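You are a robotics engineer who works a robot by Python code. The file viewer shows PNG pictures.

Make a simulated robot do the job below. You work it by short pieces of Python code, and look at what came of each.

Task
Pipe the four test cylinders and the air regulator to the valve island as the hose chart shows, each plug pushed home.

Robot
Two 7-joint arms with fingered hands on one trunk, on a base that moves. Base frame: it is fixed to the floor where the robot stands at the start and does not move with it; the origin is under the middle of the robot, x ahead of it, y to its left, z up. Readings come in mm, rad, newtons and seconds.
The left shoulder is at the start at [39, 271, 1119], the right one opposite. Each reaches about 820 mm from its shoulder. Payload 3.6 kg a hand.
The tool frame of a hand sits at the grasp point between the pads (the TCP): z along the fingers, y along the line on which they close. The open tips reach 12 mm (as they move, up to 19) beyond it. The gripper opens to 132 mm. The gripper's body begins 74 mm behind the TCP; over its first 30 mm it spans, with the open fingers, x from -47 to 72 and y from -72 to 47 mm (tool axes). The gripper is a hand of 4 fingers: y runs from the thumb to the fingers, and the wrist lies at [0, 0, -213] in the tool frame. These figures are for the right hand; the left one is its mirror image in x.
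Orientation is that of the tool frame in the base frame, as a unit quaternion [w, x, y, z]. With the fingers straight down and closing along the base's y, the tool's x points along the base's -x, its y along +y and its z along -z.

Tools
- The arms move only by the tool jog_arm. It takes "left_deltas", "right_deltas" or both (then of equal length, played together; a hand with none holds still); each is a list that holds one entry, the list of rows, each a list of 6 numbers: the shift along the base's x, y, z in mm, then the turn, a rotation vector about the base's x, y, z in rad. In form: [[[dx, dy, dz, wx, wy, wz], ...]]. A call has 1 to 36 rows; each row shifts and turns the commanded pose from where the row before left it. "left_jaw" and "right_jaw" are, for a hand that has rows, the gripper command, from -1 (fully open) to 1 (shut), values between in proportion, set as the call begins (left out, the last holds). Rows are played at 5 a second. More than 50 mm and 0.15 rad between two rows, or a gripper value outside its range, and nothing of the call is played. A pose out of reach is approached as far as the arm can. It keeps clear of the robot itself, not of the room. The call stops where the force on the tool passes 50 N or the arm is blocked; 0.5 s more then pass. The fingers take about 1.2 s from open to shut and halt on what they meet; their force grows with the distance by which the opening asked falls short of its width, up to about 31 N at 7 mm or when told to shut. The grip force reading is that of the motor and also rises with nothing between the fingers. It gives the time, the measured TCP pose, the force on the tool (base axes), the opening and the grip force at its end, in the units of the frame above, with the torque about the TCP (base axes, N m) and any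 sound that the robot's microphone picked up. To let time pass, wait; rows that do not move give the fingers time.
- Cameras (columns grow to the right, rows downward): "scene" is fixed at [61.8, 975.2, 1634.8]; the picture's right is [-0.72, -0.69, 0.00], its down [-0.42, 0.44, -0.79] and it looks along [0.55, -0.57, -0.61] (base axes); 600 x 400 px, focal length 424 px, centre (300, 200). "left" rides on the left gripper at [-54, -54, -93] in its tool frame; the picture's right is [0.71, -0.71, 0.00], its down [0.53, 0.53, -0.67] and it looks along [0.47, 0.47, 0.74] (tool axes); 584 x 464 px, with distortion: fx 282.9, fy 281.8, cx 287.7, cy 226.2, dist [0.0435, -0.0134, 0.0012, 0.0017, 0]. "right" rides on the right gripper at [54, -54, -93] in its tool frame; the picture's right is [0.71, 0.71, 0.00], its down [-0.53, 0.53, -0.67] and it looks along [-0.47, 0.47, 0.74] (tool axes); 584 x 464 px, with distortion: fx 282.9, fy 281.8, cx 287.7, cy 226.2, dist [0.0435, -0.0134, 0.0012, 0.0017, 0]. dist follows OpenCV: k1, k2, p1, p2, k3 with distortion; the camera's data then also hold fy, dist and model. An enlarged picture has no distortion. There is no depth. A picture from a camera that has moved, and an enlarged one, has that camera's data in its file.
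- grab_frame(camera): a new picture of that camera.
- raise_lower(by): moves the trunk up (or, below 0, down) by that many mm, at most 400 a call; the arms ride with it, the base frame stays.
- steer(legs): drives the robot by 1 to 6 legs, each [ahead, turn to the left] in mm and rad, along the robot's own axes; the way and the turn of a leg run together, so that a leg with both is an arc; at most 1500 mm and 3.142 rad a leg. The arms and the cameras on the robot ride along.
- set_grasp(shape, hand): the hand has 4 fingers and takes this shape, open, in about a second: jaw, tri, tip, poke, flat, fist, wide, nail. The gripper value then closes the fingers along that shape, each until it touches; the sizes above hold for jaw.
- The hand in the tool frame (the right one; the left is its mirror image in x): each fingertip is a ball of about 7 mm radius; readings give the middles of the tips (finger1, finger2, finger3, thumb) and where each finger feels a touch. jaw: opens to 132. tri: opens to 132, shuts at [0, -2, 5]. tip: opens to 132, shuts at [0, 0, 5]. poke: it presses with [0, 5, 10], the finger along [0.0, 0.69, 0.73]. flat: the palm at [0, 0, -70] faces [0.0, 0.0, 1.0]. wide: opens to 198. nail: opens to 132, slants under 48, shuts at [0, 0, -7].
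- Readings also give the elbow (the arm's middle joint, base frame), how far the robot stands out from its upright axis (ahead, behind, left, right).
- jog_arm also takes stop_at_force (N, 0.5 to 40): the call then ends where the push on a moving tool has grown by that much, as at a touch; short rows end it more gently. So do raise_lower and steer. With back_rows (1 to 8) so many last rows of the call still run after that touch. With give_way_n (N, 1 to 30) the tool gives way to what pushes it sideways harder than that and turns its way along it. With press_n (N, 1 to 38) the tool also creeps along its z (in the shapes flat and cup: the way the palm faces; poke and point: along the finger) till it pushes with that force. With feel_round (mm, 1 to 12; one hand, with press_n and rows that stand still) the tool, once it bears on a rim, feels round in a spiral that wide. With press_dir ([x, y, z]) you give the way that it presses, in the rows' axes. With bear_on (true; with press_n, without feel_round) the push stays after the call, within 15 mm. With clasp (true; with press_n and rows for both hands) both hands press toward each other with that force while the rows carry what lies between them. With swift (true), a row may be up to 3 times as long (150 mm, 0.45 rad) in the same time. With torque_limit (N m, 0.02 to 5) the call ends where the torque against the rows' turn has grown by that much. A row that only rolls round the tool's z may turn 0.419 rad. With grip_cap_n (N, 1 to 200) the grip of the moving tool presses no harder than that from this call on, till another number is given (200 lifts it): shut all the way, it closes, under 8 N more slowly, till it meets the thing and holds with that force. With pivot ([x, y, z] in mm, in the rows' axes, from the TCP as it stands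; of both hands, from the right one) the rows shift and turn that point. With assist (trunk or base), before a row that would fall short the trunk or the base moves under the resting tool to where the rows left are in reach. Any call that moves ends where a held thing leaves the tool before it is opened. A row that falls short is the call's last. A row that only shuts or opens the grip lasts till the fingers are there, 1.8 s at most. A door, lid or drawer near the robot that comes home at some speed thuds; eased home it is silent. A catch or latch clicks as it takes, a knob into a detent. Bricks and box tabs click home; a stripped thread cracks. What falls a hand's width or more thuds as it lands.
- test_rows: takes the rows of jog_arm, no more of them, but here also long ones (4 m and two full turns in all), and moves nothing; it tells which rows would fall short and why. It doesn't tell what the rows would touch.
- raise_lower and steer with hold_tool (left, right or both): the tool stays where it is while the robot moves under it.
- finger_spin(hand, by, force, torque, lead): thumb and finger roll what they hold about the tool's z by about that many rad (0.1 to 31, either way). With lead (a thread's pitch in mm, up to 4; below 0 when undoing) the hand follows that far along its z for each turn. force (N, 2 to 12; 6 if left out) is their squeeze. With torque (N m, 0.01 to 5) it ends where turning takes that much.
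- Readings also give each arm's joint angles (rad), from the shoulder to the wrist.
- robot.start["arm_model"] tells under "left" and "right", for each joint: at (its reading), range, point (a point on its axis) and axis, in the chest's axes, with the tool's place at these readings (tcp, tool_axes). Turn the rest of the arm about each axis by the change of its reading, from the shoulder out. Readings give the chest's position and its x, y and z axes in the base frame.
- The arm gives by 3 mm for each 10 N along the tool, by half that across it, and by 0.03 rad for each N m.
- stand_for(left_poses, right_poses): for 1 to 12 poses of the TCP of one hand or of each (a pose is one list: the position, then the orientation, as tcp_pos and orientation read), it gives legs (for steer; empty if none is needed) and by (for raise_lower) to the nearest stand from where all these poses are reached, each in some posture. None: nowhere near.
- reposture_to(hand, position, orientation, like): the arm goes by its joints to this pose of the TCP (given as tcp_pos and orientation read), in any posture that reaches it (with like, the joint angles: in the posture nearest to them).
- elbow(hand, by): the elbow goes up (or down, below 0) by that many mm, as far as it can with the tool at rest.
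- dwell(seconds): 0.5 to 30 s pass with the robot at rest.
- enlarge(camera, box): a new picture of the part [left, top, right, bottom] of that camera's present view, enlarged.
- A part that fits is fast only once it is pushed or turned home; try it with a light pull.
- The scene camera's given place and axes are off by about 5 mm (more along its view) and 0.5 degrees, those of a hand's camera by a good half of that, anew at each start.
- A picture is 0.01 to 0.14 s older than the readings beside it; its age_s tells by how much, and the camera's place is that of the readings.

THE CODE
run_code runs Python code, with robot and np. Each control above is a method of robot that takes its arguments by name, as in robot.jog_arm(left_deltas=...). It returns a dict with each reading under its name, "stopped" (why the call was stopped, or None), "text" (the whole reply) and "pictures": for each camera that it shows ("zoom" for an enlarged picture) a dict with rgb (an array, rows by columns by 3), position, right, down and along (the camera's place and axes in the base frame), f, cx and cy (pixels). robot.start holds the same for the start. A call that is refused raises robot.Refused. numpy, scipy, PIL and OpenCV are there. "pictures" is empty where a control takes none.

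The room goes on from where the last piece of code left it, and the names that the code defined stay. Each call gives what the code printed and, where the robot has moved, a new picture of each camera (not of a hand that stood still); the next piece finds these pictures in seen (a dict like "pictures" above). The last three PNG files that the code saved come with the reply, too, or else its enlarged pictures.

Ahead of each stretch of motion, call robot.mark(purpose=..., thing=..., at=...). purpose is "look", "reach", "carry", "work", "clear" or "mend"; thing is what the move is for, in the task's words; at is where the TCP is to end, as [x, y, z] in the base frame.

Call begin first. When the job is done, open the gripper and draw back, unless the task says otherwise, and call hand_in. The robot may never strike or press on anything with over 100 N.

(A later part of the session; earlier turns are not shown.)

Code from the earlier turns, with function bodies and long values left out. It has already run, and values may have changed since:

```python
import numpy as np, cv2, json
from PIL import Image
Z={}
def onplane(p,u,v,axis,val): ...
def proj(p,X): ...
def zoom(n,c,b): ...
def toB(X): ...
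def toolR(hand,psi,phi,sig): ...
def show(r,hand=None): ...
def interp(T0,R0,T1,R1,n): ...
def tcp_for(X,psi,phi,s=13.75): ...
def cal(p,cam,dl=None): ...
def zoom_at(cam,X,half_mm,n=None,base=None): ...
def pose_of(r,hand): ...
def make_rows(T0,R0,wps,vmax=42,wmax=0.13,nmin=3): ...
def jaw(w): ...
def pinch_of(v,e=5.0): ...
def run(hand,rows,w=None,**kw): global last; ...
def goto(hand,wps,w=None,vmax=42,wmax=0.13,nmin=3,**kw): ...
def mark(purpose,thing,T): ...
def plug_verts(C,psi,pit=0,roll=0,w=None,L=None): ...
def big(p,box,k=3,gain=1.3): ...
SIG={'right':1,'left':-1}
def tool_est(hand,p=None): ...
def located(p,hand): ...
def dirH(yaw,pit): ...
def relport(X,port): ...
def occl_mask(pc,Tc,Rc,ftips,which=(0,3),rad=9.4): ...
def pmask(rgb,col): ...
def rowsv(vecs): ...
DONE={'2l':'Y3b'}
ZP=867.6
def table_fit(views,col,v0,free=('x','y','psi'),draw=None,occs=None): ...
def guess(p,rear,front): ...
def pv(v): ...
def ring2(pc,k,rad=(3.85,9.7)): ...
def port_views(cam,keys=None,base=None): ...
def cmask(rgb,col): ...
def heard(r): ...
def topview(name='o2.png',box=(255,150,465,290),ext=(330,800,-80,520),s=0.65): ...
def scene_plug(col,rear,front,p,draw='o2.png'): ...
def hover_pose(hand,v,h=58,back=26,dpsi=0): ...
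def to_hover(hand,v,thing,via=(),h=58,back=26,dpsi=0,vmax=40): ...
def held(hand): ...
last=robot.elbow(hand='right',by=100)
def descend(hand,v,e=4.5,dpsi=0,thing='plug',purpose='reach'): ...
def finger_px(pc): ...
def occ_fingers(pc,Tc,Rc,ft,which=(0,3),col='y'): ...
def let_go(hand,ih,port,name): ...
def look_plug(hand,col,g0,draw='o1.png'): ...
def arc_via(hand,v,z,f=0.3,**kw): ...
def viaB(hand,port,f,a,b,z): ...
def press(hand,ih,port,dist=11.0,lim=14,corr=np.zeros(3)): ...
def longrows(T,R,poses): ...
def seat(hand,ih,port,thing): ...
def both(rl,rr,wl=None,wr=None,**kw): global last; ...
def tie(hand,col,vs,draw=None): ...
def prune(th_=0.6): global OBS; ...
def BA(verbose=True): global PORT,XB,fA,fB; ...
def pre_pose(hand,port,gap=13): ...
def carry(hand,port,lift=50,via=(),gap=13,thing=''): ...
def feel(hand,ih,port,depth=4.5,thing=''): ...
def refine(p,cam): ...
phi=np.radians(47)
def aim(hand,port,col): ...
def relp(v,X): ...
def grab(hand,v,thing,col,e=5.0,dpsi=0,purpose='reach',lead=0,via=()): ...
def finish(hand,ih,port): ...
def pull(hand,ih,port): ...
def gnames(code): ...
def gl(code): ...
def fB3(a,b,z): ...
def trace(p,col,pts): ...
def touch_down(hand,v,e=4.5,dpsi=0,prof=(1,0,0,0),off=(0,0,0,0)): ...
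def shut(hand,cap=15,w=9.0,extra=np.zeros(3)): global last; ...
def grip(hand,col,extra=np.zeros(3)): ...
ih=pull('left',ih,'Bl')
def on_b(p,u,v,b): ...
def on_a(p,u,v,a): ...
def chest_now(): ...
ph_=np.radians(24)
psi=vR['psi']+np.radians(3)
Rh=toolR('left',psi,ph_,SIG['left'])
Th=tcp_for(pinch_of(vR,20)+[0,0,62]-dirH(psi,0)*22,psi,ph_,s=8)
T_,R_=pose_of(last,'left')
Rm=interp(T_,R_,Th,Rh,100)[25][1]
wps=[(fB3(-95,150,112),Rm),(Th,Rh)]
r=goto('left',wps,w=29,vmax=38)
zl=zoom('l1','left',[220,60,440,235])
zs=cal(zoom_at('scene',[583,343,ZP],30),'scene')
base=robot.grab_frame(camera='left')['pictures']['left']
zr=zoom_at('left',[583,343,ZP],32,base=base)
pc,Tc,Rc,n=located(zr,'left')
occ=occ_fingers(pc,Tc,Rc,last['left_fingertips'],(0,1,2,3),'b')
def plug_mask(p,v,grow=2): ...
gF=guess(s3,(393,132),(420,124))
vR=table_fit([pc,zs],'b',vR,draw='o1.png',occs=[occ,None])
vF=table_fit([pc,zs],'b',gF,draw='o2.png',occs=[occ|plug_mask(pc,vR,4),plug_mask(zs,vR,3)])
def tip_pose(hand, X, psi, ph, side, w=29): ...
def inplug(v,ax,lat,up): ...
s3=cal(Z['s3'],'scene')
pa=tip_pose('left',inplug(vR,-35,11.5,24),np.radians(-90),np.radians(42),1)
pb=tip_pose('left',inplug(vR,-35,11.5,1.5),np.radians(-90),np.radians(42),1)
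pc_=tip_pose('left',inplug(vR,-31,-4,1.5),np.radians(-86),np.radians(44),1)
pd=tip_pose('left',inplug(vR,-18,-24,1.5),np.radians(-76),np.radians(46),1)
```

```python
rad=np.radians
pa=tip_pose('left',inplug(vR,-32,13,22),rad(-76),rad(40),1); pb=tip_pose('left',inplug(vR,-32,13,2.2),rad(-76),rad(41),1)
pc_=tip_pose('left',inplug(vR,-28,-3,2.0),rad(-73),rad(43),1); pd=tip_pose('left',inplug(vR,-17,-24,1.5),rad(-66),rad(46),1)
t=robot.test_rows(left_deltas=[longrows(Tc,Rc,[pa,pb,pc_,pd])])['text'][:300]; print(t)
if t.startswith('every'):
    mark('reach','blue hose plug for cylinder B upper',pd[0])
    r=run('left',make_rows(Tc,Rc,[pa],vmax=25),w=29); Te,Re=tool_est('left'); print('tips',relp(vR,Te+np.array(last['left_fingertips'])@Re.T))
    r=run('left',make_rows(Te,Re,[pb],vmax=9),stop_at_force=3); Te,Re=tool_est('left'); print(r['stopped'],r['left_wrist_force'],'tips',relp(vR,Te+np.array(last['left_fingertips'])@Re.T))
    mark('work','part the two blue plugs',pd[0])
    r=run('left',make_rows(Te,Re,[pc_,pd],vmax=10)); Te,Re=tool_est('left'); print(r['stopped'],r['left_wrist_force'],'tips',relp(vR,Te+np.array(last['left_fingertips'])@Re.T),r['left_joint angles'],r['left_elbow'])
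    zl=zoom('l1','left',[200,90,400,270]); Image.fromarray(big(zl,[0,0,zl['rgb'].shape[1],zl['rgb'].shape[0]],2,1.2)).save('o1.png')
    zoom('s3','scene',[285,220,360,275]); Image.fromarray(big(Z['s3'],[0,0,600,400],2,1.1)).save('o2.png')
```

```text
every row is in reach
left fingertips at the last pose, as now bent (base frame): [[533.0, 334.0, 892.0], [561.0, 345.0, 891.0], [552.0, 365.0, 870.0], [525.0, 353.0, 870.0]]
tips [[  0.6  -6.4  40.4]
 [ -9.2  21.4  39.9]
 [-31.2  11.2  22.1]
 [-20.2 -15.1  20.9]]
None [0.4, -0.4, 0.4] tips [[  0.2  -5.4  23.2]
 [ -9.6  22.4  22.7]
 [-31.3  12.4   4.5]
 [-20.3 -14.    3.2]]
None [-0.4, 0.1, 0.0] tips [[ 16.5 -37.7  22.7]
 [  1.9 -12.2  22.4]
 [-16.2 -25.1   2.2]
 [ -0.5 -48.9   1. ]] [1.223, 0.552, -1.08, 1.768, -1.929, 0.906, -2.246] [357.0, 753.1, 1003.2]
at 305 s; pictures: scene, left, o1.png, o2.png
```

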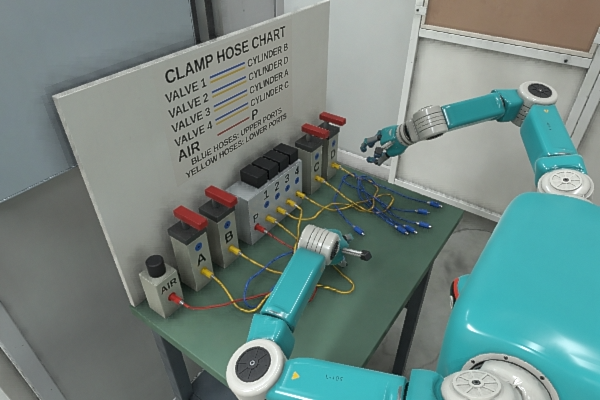

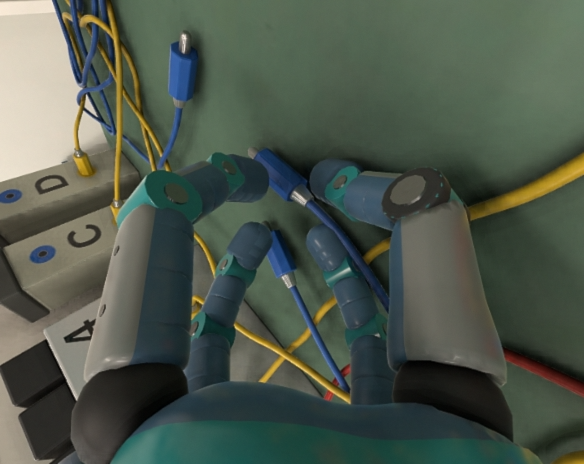

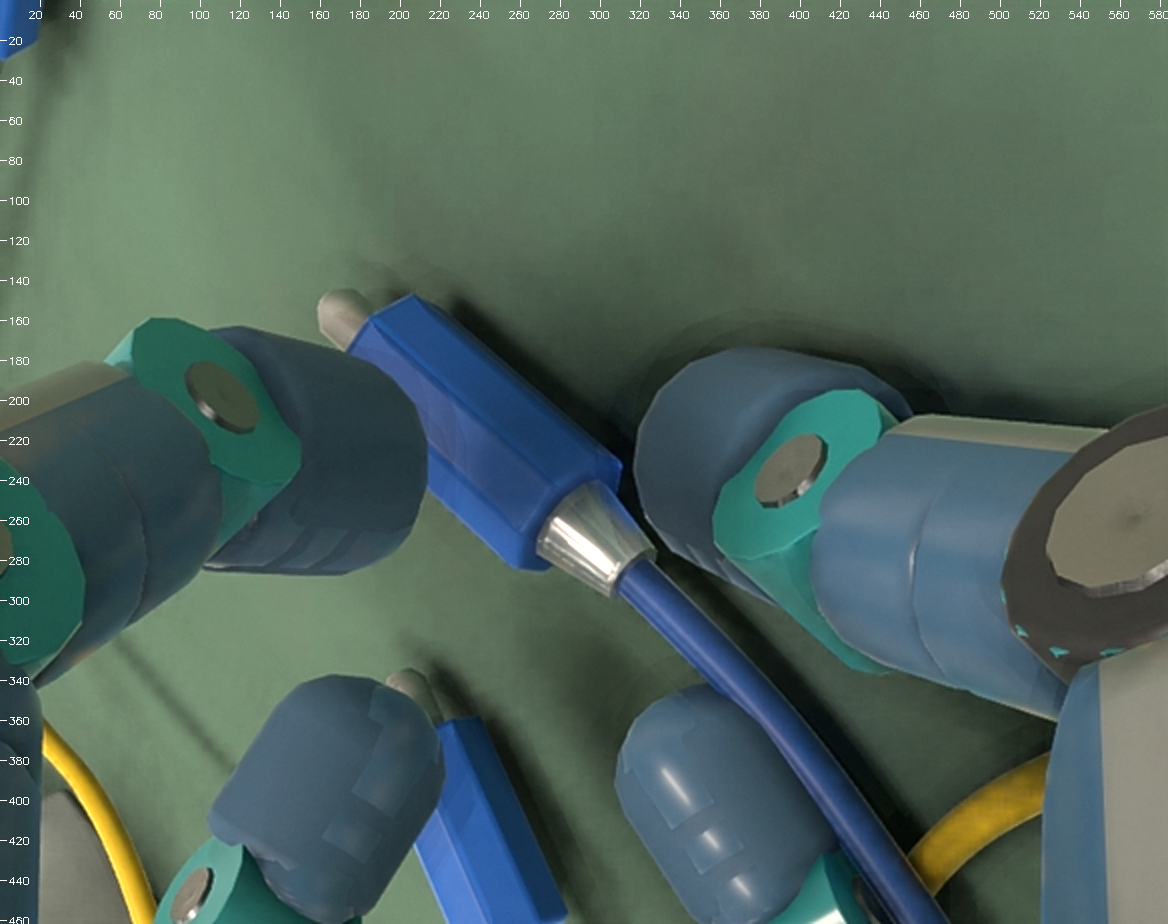

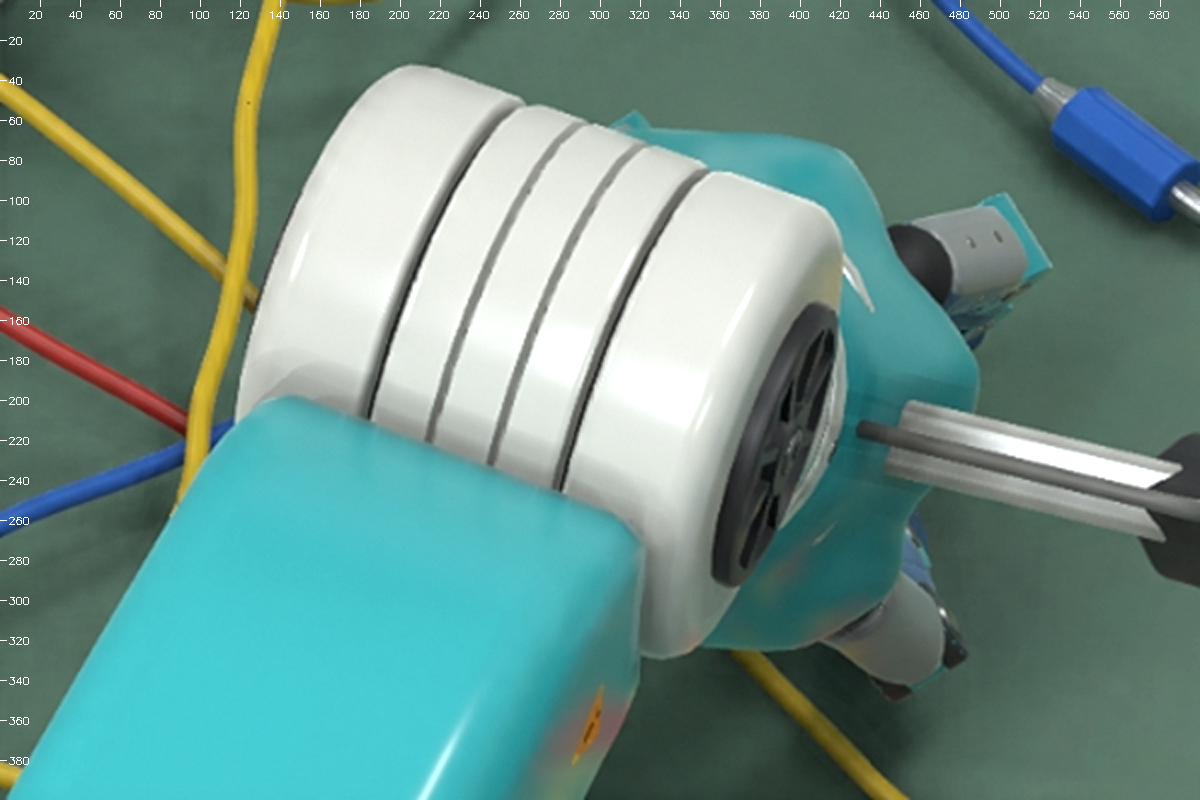

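```python
pl,_,_,_=located(Z['l1'],'left'); g0=guess(pl,(283,258),(192,168)); v2=look_plug('left','b',g0,draw='o3.png')
print('tips',relp(v2,v2['Tc']+np.array(last['left_fingertips'])@v2['Rc'].T)); 
base=cal(robot.grab_frame(camera='left')['pictures']['left'],'left'); gF2=guess(base,(287,270),(276,238)); print(gF2,relp(v2,np.array([pinch_of(dict(gF2,z=ZP),0),pinch_of(dict(gF2,z=ZP),25)])))
for dps in (0,5,10):
    psi=v2['psi']+rad(dps); Rg=toolR('left',psi,phi,SIG['left']); Tg=tcp_for(pinch_of(v2,5.5),psi,phi,s=13.7)
    print(dps,robot.test_rows(left_deltas=[longrows(v2['Tc'],v2['Rc'],[(Tg,Rg)])])['text'][:150],toB(Tg-213*Rg[:,2]))
```

```text
{'z': 867.6, 'pit': 0.0, 'roll': 0.55, 'x': 547.79, 'y': 328.98, 'psi': -79.16, 'med': 0.09, 'n': 287.0} B [-188.1  -13.     7.6]
tips [[ -0.3 -11.5  22.3]
 [ -5.5  17.5  22. ]
 [-26.9  11.4   1.8]
 [-20.1 -16.3   0.6]]
{'x': np.float64(598.0201298416307), 'y': np.float64(352.6857059241917), 'psi': np.float64(-2.30533234423576)} [[-13.8  64.    0. ]
 [  1.3  44.    0. ]]
0 every row is in reach
left fingertips at the last pose, as now bent (base frame): [[535.0, 314.0, 889.0], [564.0, 318.0, 888.0], [561.0, 339.0, 867.0] [-196.9  144.1  166.3]
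5 every row is in reach
left fingertips at the last pose, as now bent (base frame): [[537.0, 313.0, 889.0], [566.0, 320.0, 888.0], [560.0, 340.0, 867.0] [-210.   142.8  166.3]
10 every row is in reach
left fingertips at the last pose, as now bent (base frame): [[539.0, 312.0, 889.0], [567.0, 322.0, 888.0], [560.0, 341.0, 867.0] [-222.8  140.4  166.3]
at 305 s; pictures: scene, o3.png
```

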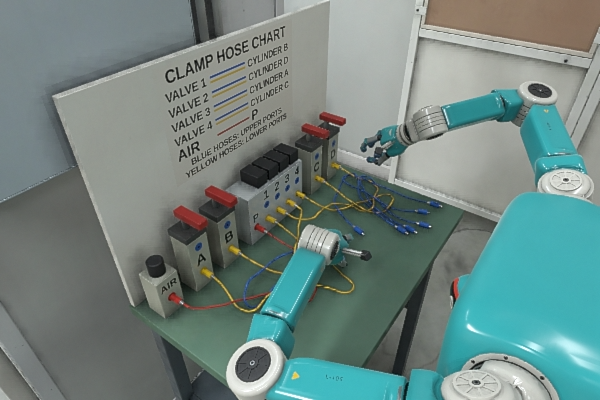

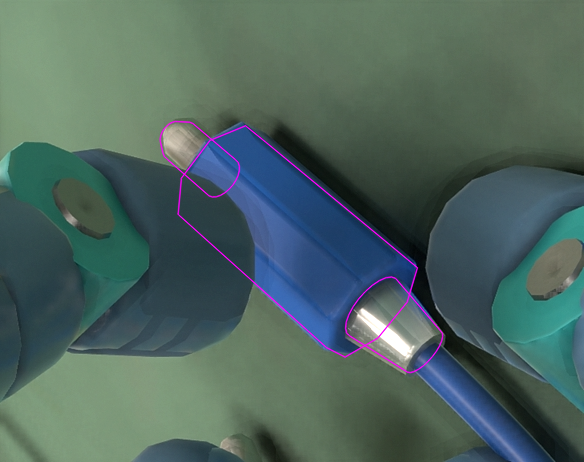

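```python
def pregrasp(hand,v,thing,col,e=5.8,dpsi=0,h=15,via=(),lead=0,purpose='reach'):
    psi=v['psi']+dpsi; Rg=toolR(hand,psi,phi,SIG[hand]); Tg=tcp_for(pinch_of(v,e),psi,phi,s=13.7); mark(purpose,thing,Tg)
    return run(hand,make_rows(v['Tc'],v['Rc'],list(via)+[(Tg+[0,0,h]+dirH(psi,0)*lead,Rg)],vmax=22),w=29)
r=pregrasp('left',v2,'blue hose plug for cylinder B upper','b',h=13,lead=-8)
v3=look_plug('left','b',v2,draw='o3.png'); print('tips',relp(v3,v3['Tc']+np.array(last['left_fingertips'])@v3['Rc'].T),r['left_elbow'],r['left_joint angles'])
```

```text
{'z': 867.6, 'pit': 0.0, 'roll': -8.45, 'x': 547.52, 'y': 327.63, 'psi': -79.19, 'med': 0.13, 'n': 197.0} B [-188.5  -14.3    7.6]
tips [[ 12.6 -13.5  34.8]
 [ 14.3  15.9  34.8]
 [ -6.4  15.7  12.7]
 [ -7.2 -13.3  12.5]] [364.2, 738.8, 1010.6] [1.257, 0.501, -1.045, 1.6, -1.616, 0.918, -2.691]
at 306 s; pictures: scene, left, o3.png
```

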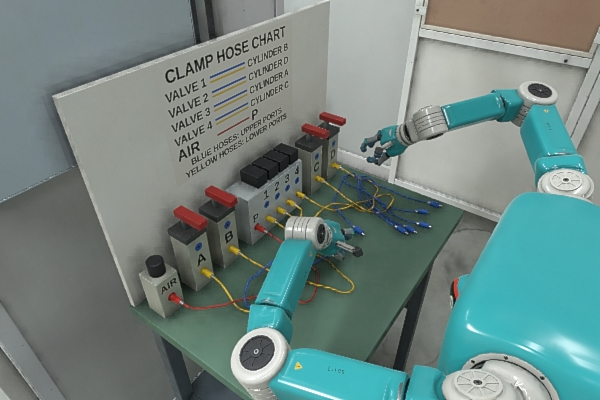

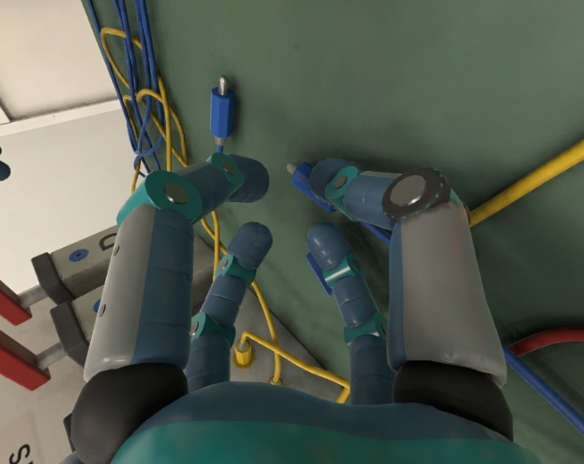

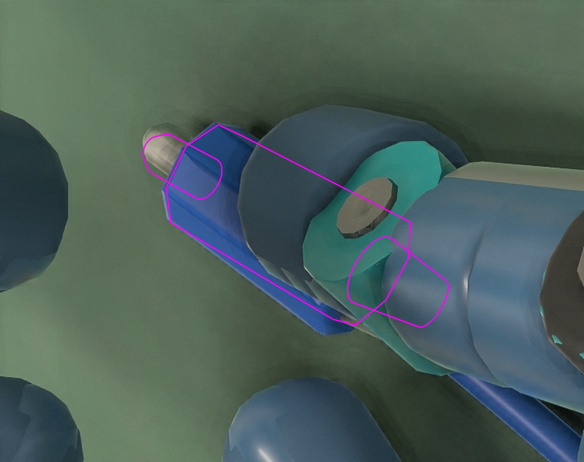

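```python
base=robot.grab_frame(camera='left')['pictures']['left']; zr=zoom_at('left',[v2['x'],v2['y'],ZP],26,base=base); Z['t']=zr
hsv=cv2.cvtColor(cv2.GaussianBlur(np.ascontiguousarray(zr['rgb']),(3,3),0),cv2.COLOR_RGB2HSV)
for nm,(u_,v_) in dict(plug1=(215,140),plug2=(215,195),plug3=(180,195),plug4=(320,322),fing1=(270,180),fing2=(300,130),fing3=(30,200),fing4=(300,420),fing5=(480,280),fing6=(290,270),hose=(520,420)).items(): print(nm,hsv[v_,u_],zr['rgb'][v_,u_])
Image.fromarray(np.hstack([np.clip(zr['rgb']*1.4,0,255).astype(np.uint8),np.dstack([hsv[...,1]]*3)])).save('o1.png')
Image.fromarray(np.hstack([(pmask(zr['rgb'],'b')*255).astype(np.uint8),np.clip((hsv[...,0].astype(int)-95)*10,0,255).astype(np.uint8)])).save('o2.png')
```

```text
plug1 [107 186 103] [ 28  60 102]
plug2 [110 132 112] [ 54  73 112]
plug3 [110 136 139] [ 65  88 138]
plug4 [108 174 126] [ 40  74 126]
fing1 [99 82 65] [44 59 65]
fing2 [99 83 74] [49 66 72]
fing3 [ 99 105  51] [30 44 50]
fing4 [103 101  91] [55 75 91]
fing5 [103 104 113] [ 67  93 113]
fing6 [100  74  62] [44 56 62]
hose [111 116 132] [ 71  89 130]
at 306 s; pictures: o1.png, o2.png
```

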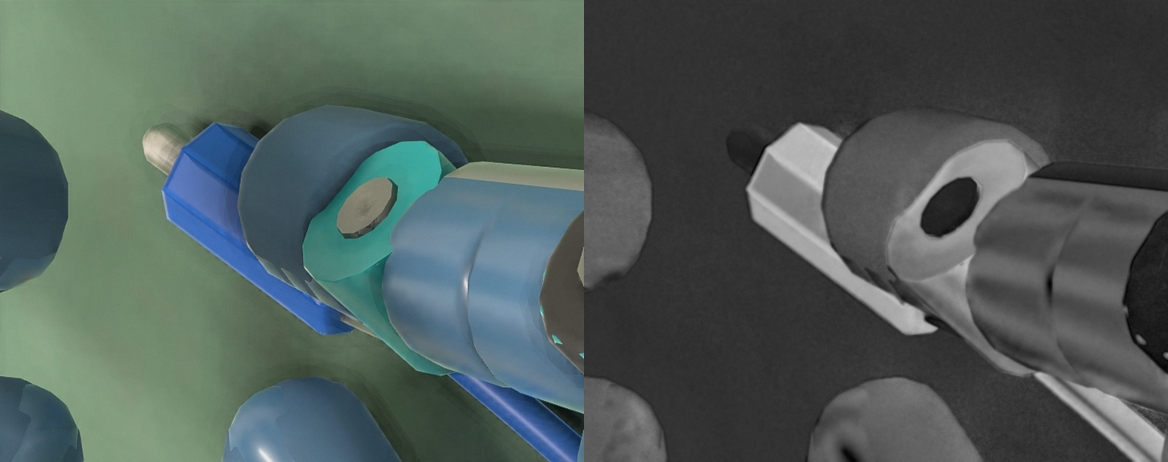

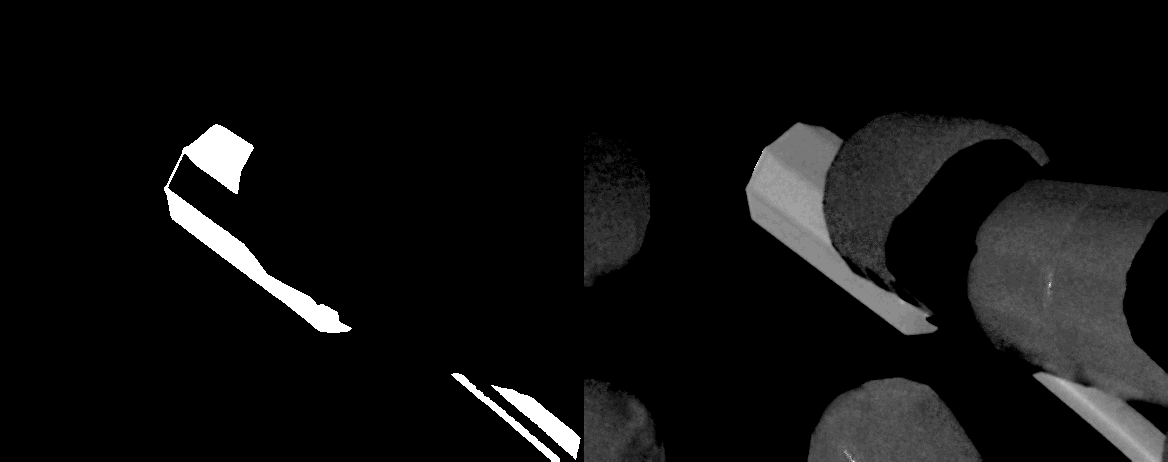

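```python
def pmask(rgb,col):
    hsv=cv2.cvtColor(cv2.GaussianBlur(np.ascontiguousarray(rgb),(3,3),0),cv2.COLOR_RGB2HSV); H,S_,V=[hsv[...,i].astype(int) for i in range(3)]
    if col=='y': return (H>15)&(H<34)&(S_>95)&(V>35)
    if col=='b':
        m=(((H>=106)&(S_>112))|((H>=103)&(S_>150)))&(H<122)&(V>22)
        return cv2.morphologyEx(m.astype(np.uint8),cv2.MORPH_OPEN,np.ones((3,3),np.uint8))>0
    return ((H<9)|(H>170))&(S_>95)&(V>30)
def finger_only(pc):
    f=finger_px(pc)&(1-cv2.dilate(pmask(pc['rgb'],'b').astype(np.uint8),np.ones((3,3),np.uint8)))
    return cv2.morphologyEx(f,cv2.MORPH_OPEN,np.ones((5,5),np.uint8))
def occ_fingers(pc,Tc,Rc,ft,which=(0,3),col='y'):
    m=occl_mask(pc,Tc,Rc,ft,which,rad=12.5)
    if col=='b': return m&cv2.dilate(finger_only(pc),np.ones((11,11),np.uint8))
    return m&cv2.dilate(finger_px(pc),np.ones((9,9),np.uint8))
v3=look_plug('left','b',v2,draw='o3.png'); print('tips',relp(v3,v3['Tc']+np.array(last['left_fingertips'])@v3['Rc'].T))
```

```text
{'z': 867.6, 'pit': 0.0, 'roll': -17.49, 'x': 548.56, 'y': 327.27, 'psi': -86.27, 'med': 0.04, 'n': 257.0} B [-187.6  -14.8    7.6]
tips [[ 13.8 -13.8  34.8]
 [ 11.9  15.6  34.8]
 [ -8.7  12.8  12.7]
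 [ -5.9 -16.1  12.5]]
at 306 s; pictures: o3.png
```

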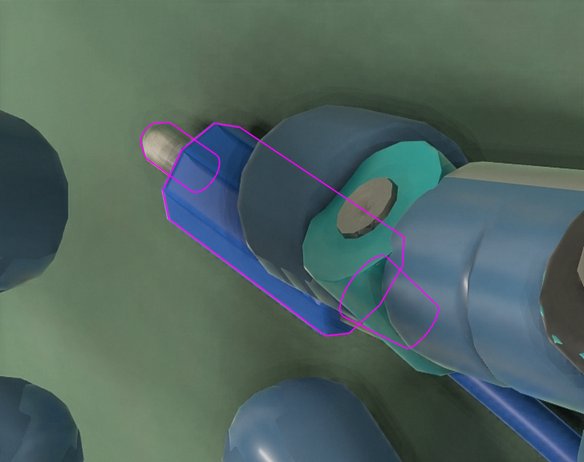

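```python
def down_grip(hand,v,col,e=5.8,dpsi=0,prof=(.6,.4,0,0),off=(0,0,0,0)):
    tz=touch_down(hand,v,e,dpsi,prof=prof,off=off)
    Te,Re=tool_est(hand); tp=relp(v,Te+np.array(last[hand+'_fingertips'])@Re.T); print('tips',tp[2:].round(1).tolist(),last[hand+'_joint angles'],last[hand+'_elbow'])
    if tz>v['z']+2.2 or tp[2:,0].mean()<-3 or abs(tp[2:,1].mean())>2.5: print('not shut: check'); return False
    fw=float(np.clip(0.2-tp[2:,0].mean(),0,2)); return grip(hand,col,extra=dirH(v['psi'],0)*fw)
ok=down_grip('left',v3,'b',dpsi=rad(2)); print(ok)
```

```text
stopped in row 7 (left hand): the force on the tool changed by as much as was asked; the commanded pose now lies on the row's line, as far along as the tool got []
down: axial -0.4 lateral -1.2 up -0.2 F [0.5, -0.5, 2.8] touch [None, None, [26.3, -3.8, 8.5], [4.0, -21.4, 13.0]] rear tips z [867.1 866.8]
tips [[-1.2, 14.2, -0.5], [1.0, -15.5, -0.8]] [1.251, 0.45, -1.045, 1.503, -1.536, 0.955, -2.85] [367.9, 721.5, 1000.6]
shut: w 18.3 gf 14.8 tips [[-4.8, -0.2, -0.1], [0.5, 5.7, 1.0], [14.8, 0.3, 3.7], [0.5, -13.3, 3.6]] F [0.0, 0.5, 0.4] [None, None, [12.8, -2.4, 3.9], [2.6, -13.0, 5.4]]
inhand e 4.5 lat 0.1 up -1.1 yaw -2.4 pit 0.7 roll -2 tipH [ 26.3  -0.4 -10.6] n 162 med 0.12 rings 0 mid [-4.2  0.8 -9.8]
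True
at 309 s; pictures: scene, left, o3.png
```

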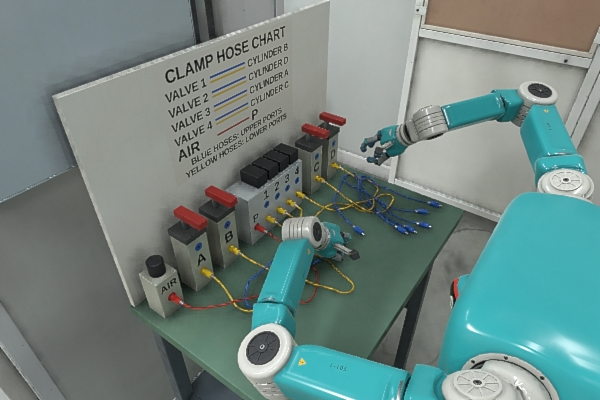

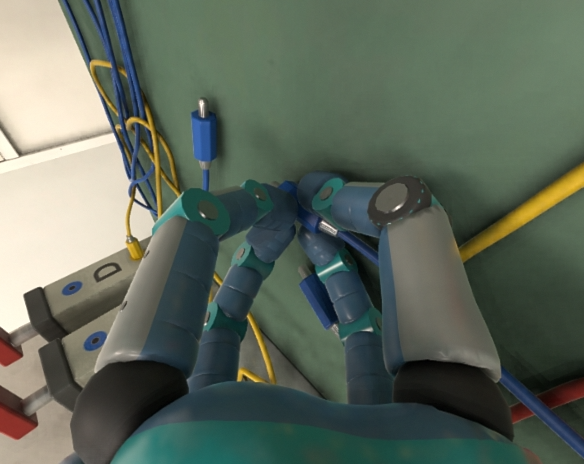

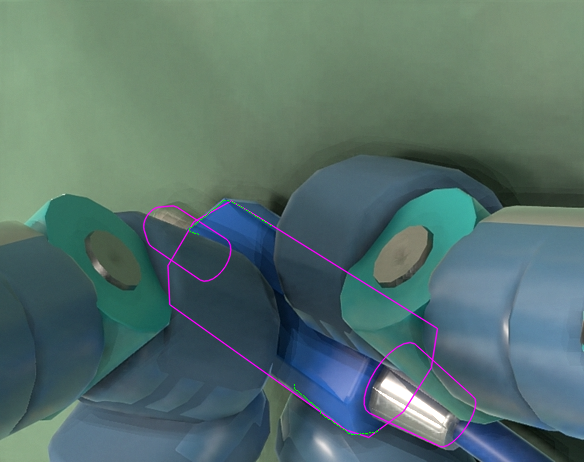

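```python
via=[viaB('left','Bu',0.15,-178,5,860+78),viaB('left','Bu',0.48,-145,62,860+132),viaB('left','Bu',0.88,-95,150,860+142)]
r=carry('left','Bu',lift=30,via=via,thing='blue hose plug to cylinder B upper port')
if r and held('left'): ih=aim('left','Bu','b')
zoom('s3','scene',[190,185,340,320]); Image.fromarray(big(Z['s3'],[0,0,600,400],2,1.1)).save('o2.png')
```

```text
carried: None [] gf 15.4 tips [[14.8, 0.3, 3.7], [0.5, -13.3, 3.6]] F [-0.5, 0.1, -0.2] q [1.489, 0.658, -1.07, 1.637, -2.363, 1.504, -1.093] elbow [369.9, 759.4, 1095.6] []
left [('Bu', [-0.1, 0.7], 0.6, np.float64(0.98))]
inhand e 4.5 lat -0.0 up -1.3 yaw -1.1 pit 2.3 roll -8 tipH [26.3  0.2 -9.9] n 172 med 0.13 rings 1 mid [-4.2  0.8 -9.8]
tip rel port [-9.8  0.6 -1.7]
at 313 s; pictures: scene, left, o1.png, o2.png
```

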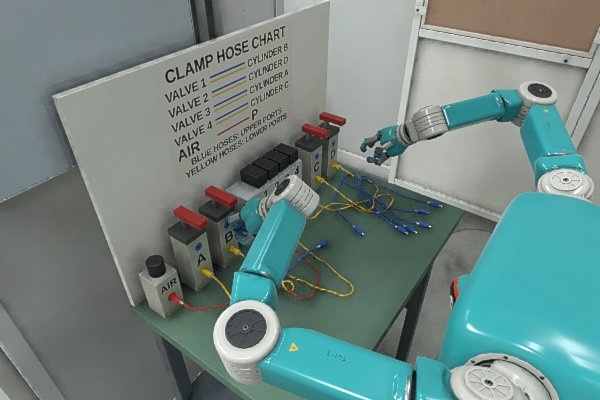

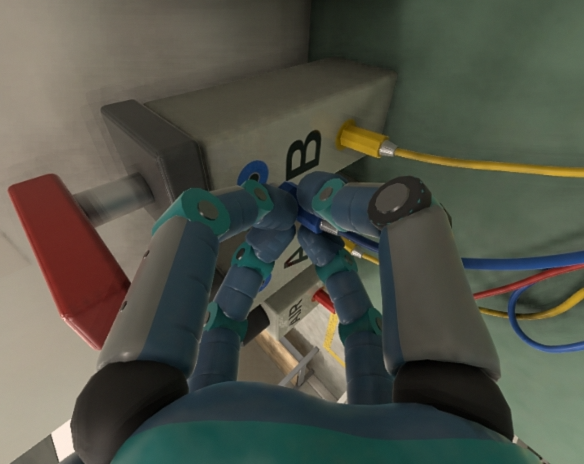

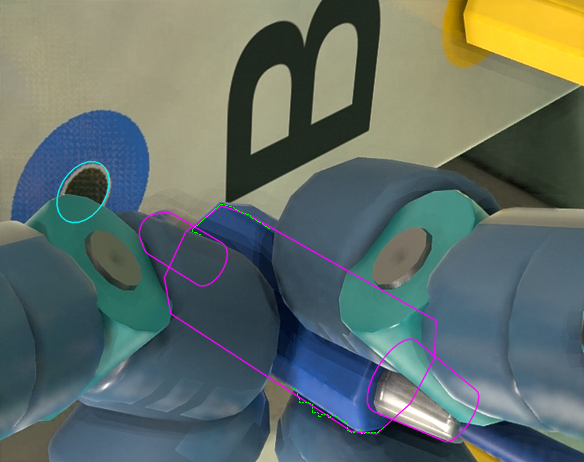

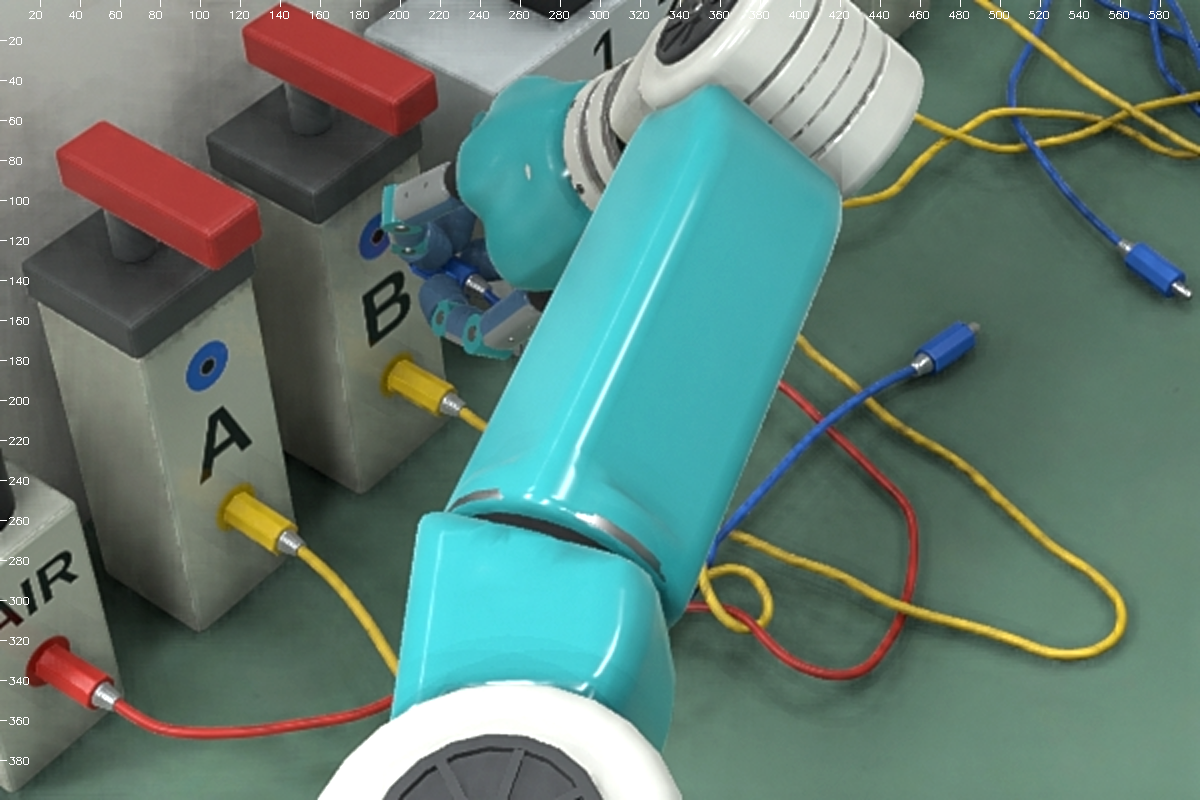

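```python
def finish(hand,ih,port):
    e=relport(ih['tip'],port); F=max(-np.array(last[hand+'_wrist_force'])@fA,0)
    ih=press(hand,ih,port,dist=float(17.5-e[0]-0.45*F),lim=18)
    if not ih['snap']: print('no snap'); return ih,False
    ih=pull(hand,ih,port); return ih,ih['pull']>2
ih,ok=seat('left',ih,'Bu','blue hose plug into cylinder B upper port'); print(ok)
zoom('s3','scene',[190,185,340,320]); Image.fromarray(big(Z['s3'],[0,0,600,400],2,1.1)).save('o2.png')
```

```text
corr [6.8 0.4 1.7] [ 0.  0. -0.] angle 2.2
feel: None F [-0.9, 0.3, -0.2] []
left [('Au', [-0.6, -0.1], 1.0, np.float64(0.96))]
tip rel port [1.9 0.5 0.4]
check the entry
False
at 315 s; pictures: scene, left, o1.png, o2.png
```

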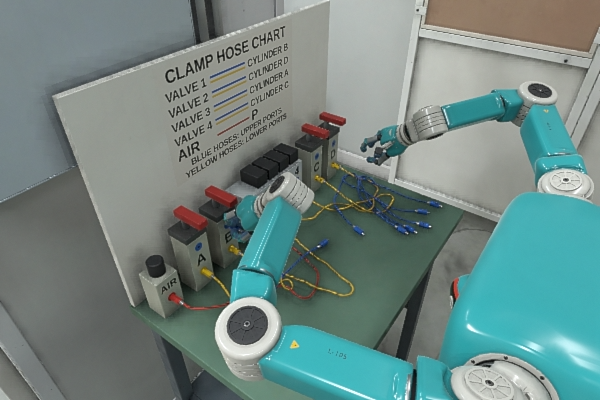

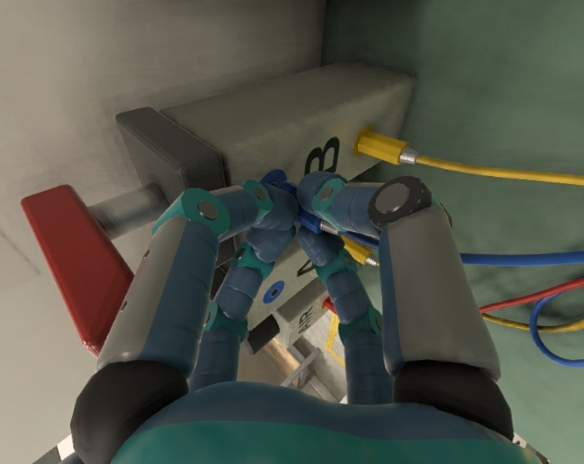

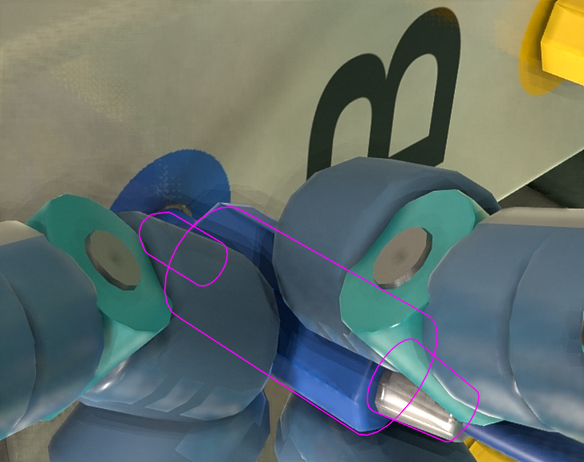

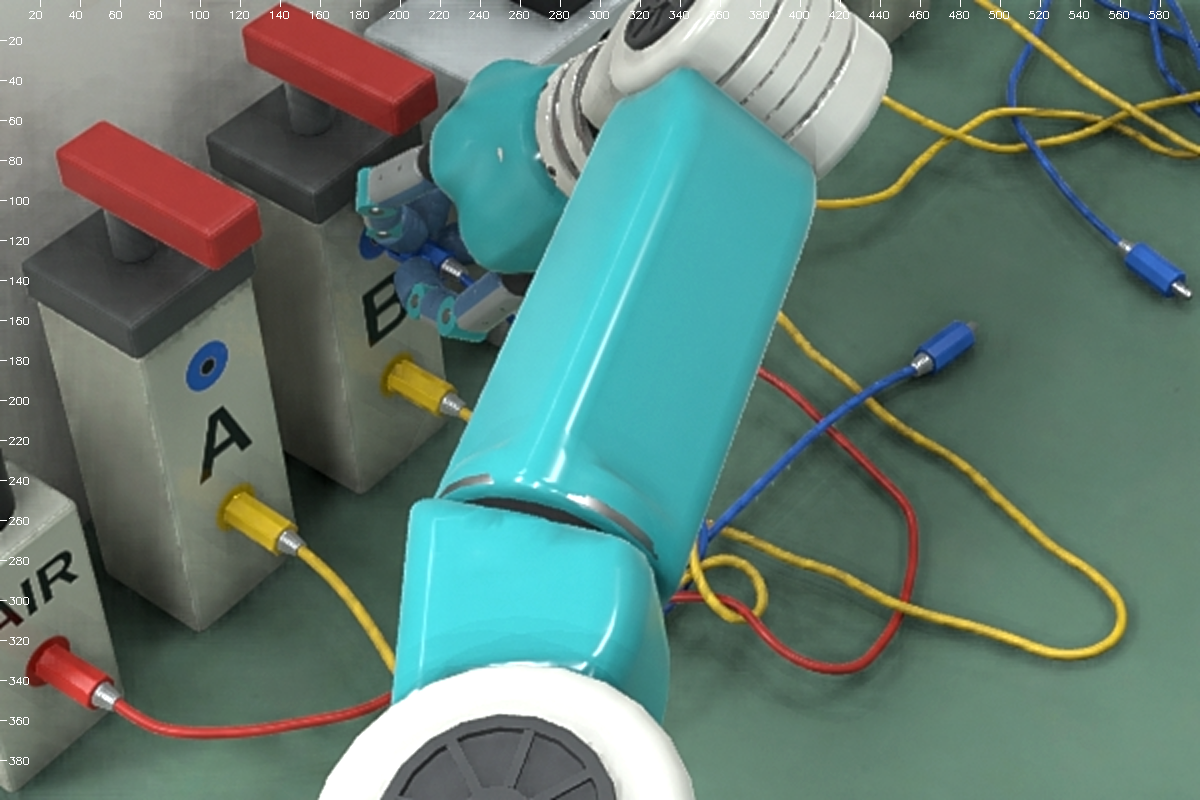

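```python
ih,ok=finish('left',ih,'Bu'); print(ok)
zoom('s3','scene',[190,185,340,320]); Image.fromarray(big(Z['s3'],[0,0,600,400],2,1.1)).save('o2.png')
```

```text
press: None F [-15.5  -0.5  -0.7] ['heard: snap'] gf 14.7 [[14.8, 0.3, 3.7], [0.5, -13.3, 3.6]]
left [('Au', [-0.7, 0.7], 1.0, np.float64(0.96))]
tip rel port [11.7  0.3  1.2]
left [('Au', [-3.0, 2.3], 0.6, np.float64(1.03))]
pull: F [ 6.9  1.1 -0.4] along 7.0 [] tip rel port [9.5 0.3 1.1] room 16.9
True
at 319 s; pictures: scene, left, o1.png, o2.png
```

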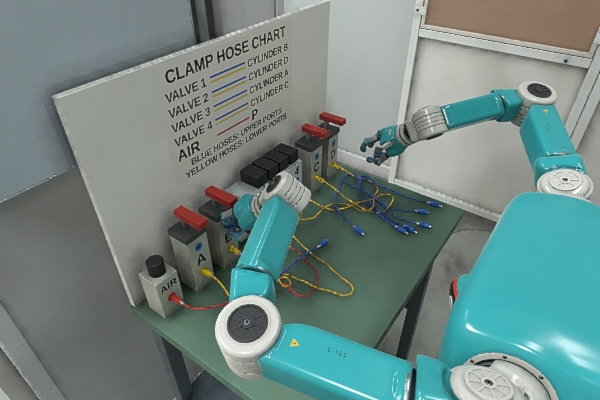

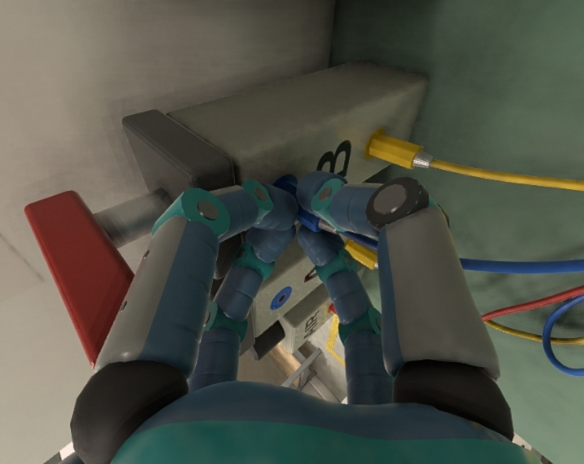

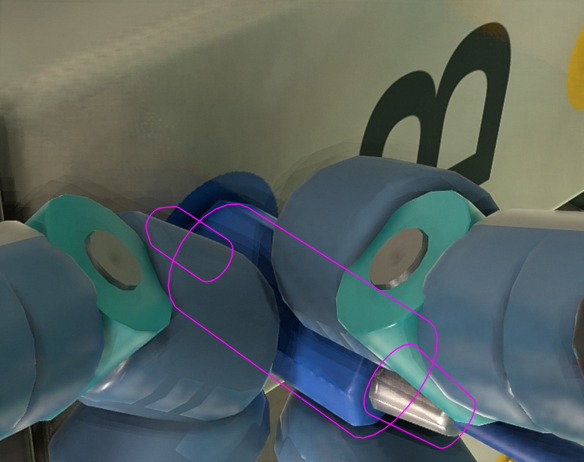

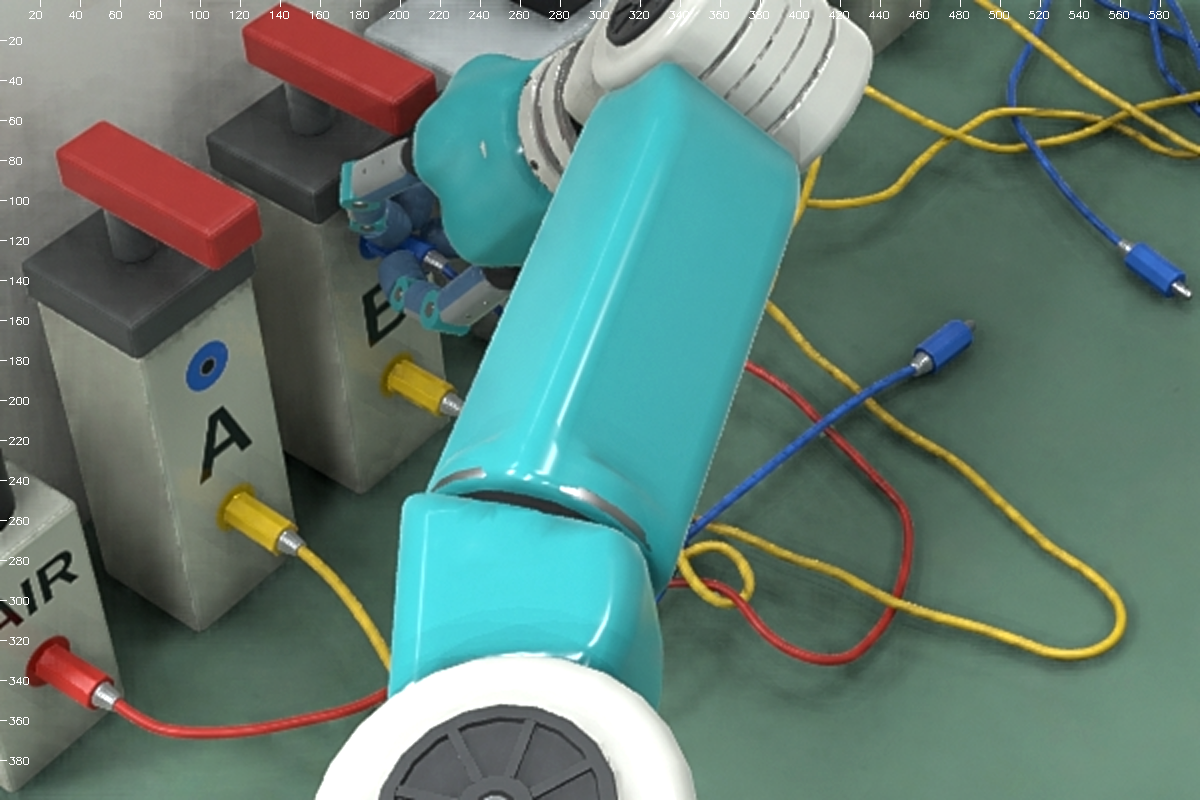

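```python
s3=cal(Z['s3'],'scene'); vF=scene_plug('b',(465,179),(483,167),s3,draw='o1.png')
T_,R_=pose_of(last,'left')
for dps in (0,5,10,15):
    psi=vF['psi']+rad(dps); Rg=toolR('left',psi,phi,SIG['left']); Tg=tcp_for(pinch_of(vF,5.5),psi,phi,s=13.7)
    print(dps,robot.test_rows(left_deltas=[longrows(T_,R_,[(T_-50*fA+[0,0,20],R_),(Tg+[0,0,50],Rg),(Tg,Rg)])])['text'][:130],toB(Tg-213*Rg[:,2]))
```

```text
scene {'z': 867.6, 'pit': 0.0, 'roll': 20.68, 'x': 586.48, 'y': 349.94, 'psi': -88.43, 'med': 0.12, 'n': 100.0} B [-147.     2.7    7.6]
0 every row is in reach
left fingertips at the last pose, as now bent (base frame): [[581.0, 349.0, 883.0], [589.0, 348.0, 883.0], [ [-130.4  159.1  166.3]
5 every row is in reach
left fingertips at the last pose, as now bent (base frame): [[582.0, 349.0, 883.0], [590.0, 348.0, 883.0], [ [-143.5  159.9  166.3]
10 every row is in reach
left fingertips at the last pose, as now bent (base frame): [[583.0, 348.0, 883.0], [591.0, 349.0, 883.0], [ [-156.5  159.6  166.3]
15 every row is in reach
left fingertips at the last pose, as now bent (base frame): [[583.0, 348.0, 883.0], [591.0, 349.0, 883.0], [ [-169.6  158.1  166.3]
at 319 s; pictures: scene, o1.png
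```

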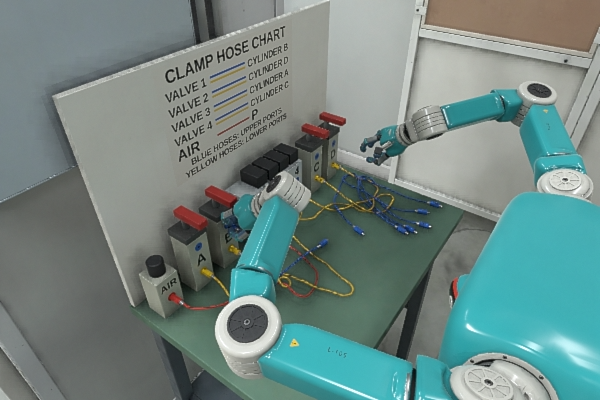

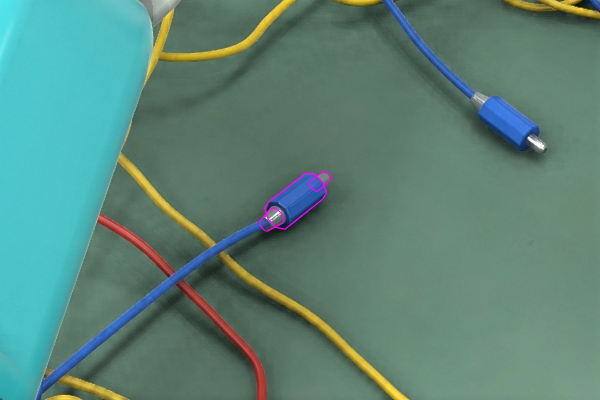

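```python
def let_go(hand,ih,port,name):
    T,R=pose_of(last,hand); up=port in('Au','Bu','Cu','Du'); mark('clear','plug seated in port '+port,T-(30 if up else 11)*fA+[0,0,22])
    if ih['room']<17.8:
        dist=min(19.3-ih['room'],5.5); r=run(hand,rowsv([fA*0,-fA*dist*0.5,-fA*dist*0.5]),grip_cap_n=3,stop_at_force=6); print('slide',r['stopped'],r[hand+'_wrist_force'])
    rows=[-fA*1.0,-fA*4+[0,0,2],-fA*11+[0,0,9],-fA*14+[0,0,10]] if up else [-fA*1.0,-fA*2.5+[0,0,3],-fA*5+[0,0,12],-fA*3+[0,0,10]]
    r=run(hand,rowsv(rows),w=29,grip_cap_n=15); DONE[port]=name
    print('let go:',r['stopped'],r[hand+'_wrist_force'],heard(r),r[hand+'_grip_width'])
let_go('left',ih,'Bu','B1a')
T_,R_=pose_of(last,'left'); Th,Rh=hover_pose('left',vF,h=56,back=24,dpsi=rad(4)); Rm=interp(T_,R_,Th,Rh,100)
via=[(fB3(-92,150,160),Rm[14][1]),(fB3(-135,62,130),Rm[62][1])]
r=to_hover('left',vF,'blue hose plug for valve 1 upper',via=via,h=56,back=24,dpsi=rad(4),vmax=38)
port_views('left'); vF=look_plug('left','b',vF,draw='o3.png')
zoom('s3','scene',[190,185,340,320]); Image.fromarray(big(Z['s3'],[0,0,600,400],2,1.1)).save('o2.png')
```

```text
slide None [5.6, 1.2, 0.5]
let go: None [0.0, -0.5, 0.1] [] 27.9
stopped: None t 325.5
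left tcp [583.2, 377.2, 936.3] B [-146.6   30.1   76.3] F [-0.5, 0.0, 0.4] w 28.4 gf 0.1 q [1.321, 0.522, -0.942, 1.401, -1.375, 1.093, -2.993] elb [373.7, 737.1, 1033.5]
   tips [[-20.8, 0.0, 4.7], [-0.5, 20.8, 4.7], [20.9, 0.0, 5.9], [0.0, -21.1, 4.8]] []
left [('2u', [0.6, 1.3], 1.0, np.float64(0.99)), ('4u', [0.9, 1.3], 0.6, np.float64(1.0))]
{'z': 867.6, 'pit': 0.0, 'roll': 25.91, 'x': 586.42, 'y': 349.52, 'psi': -87.18, 'med': 0.1, 'n': 308.0} B [-147.1    2.2    7.6]
at 326 s; pictures: scene, left, o3.png, o2.png
```

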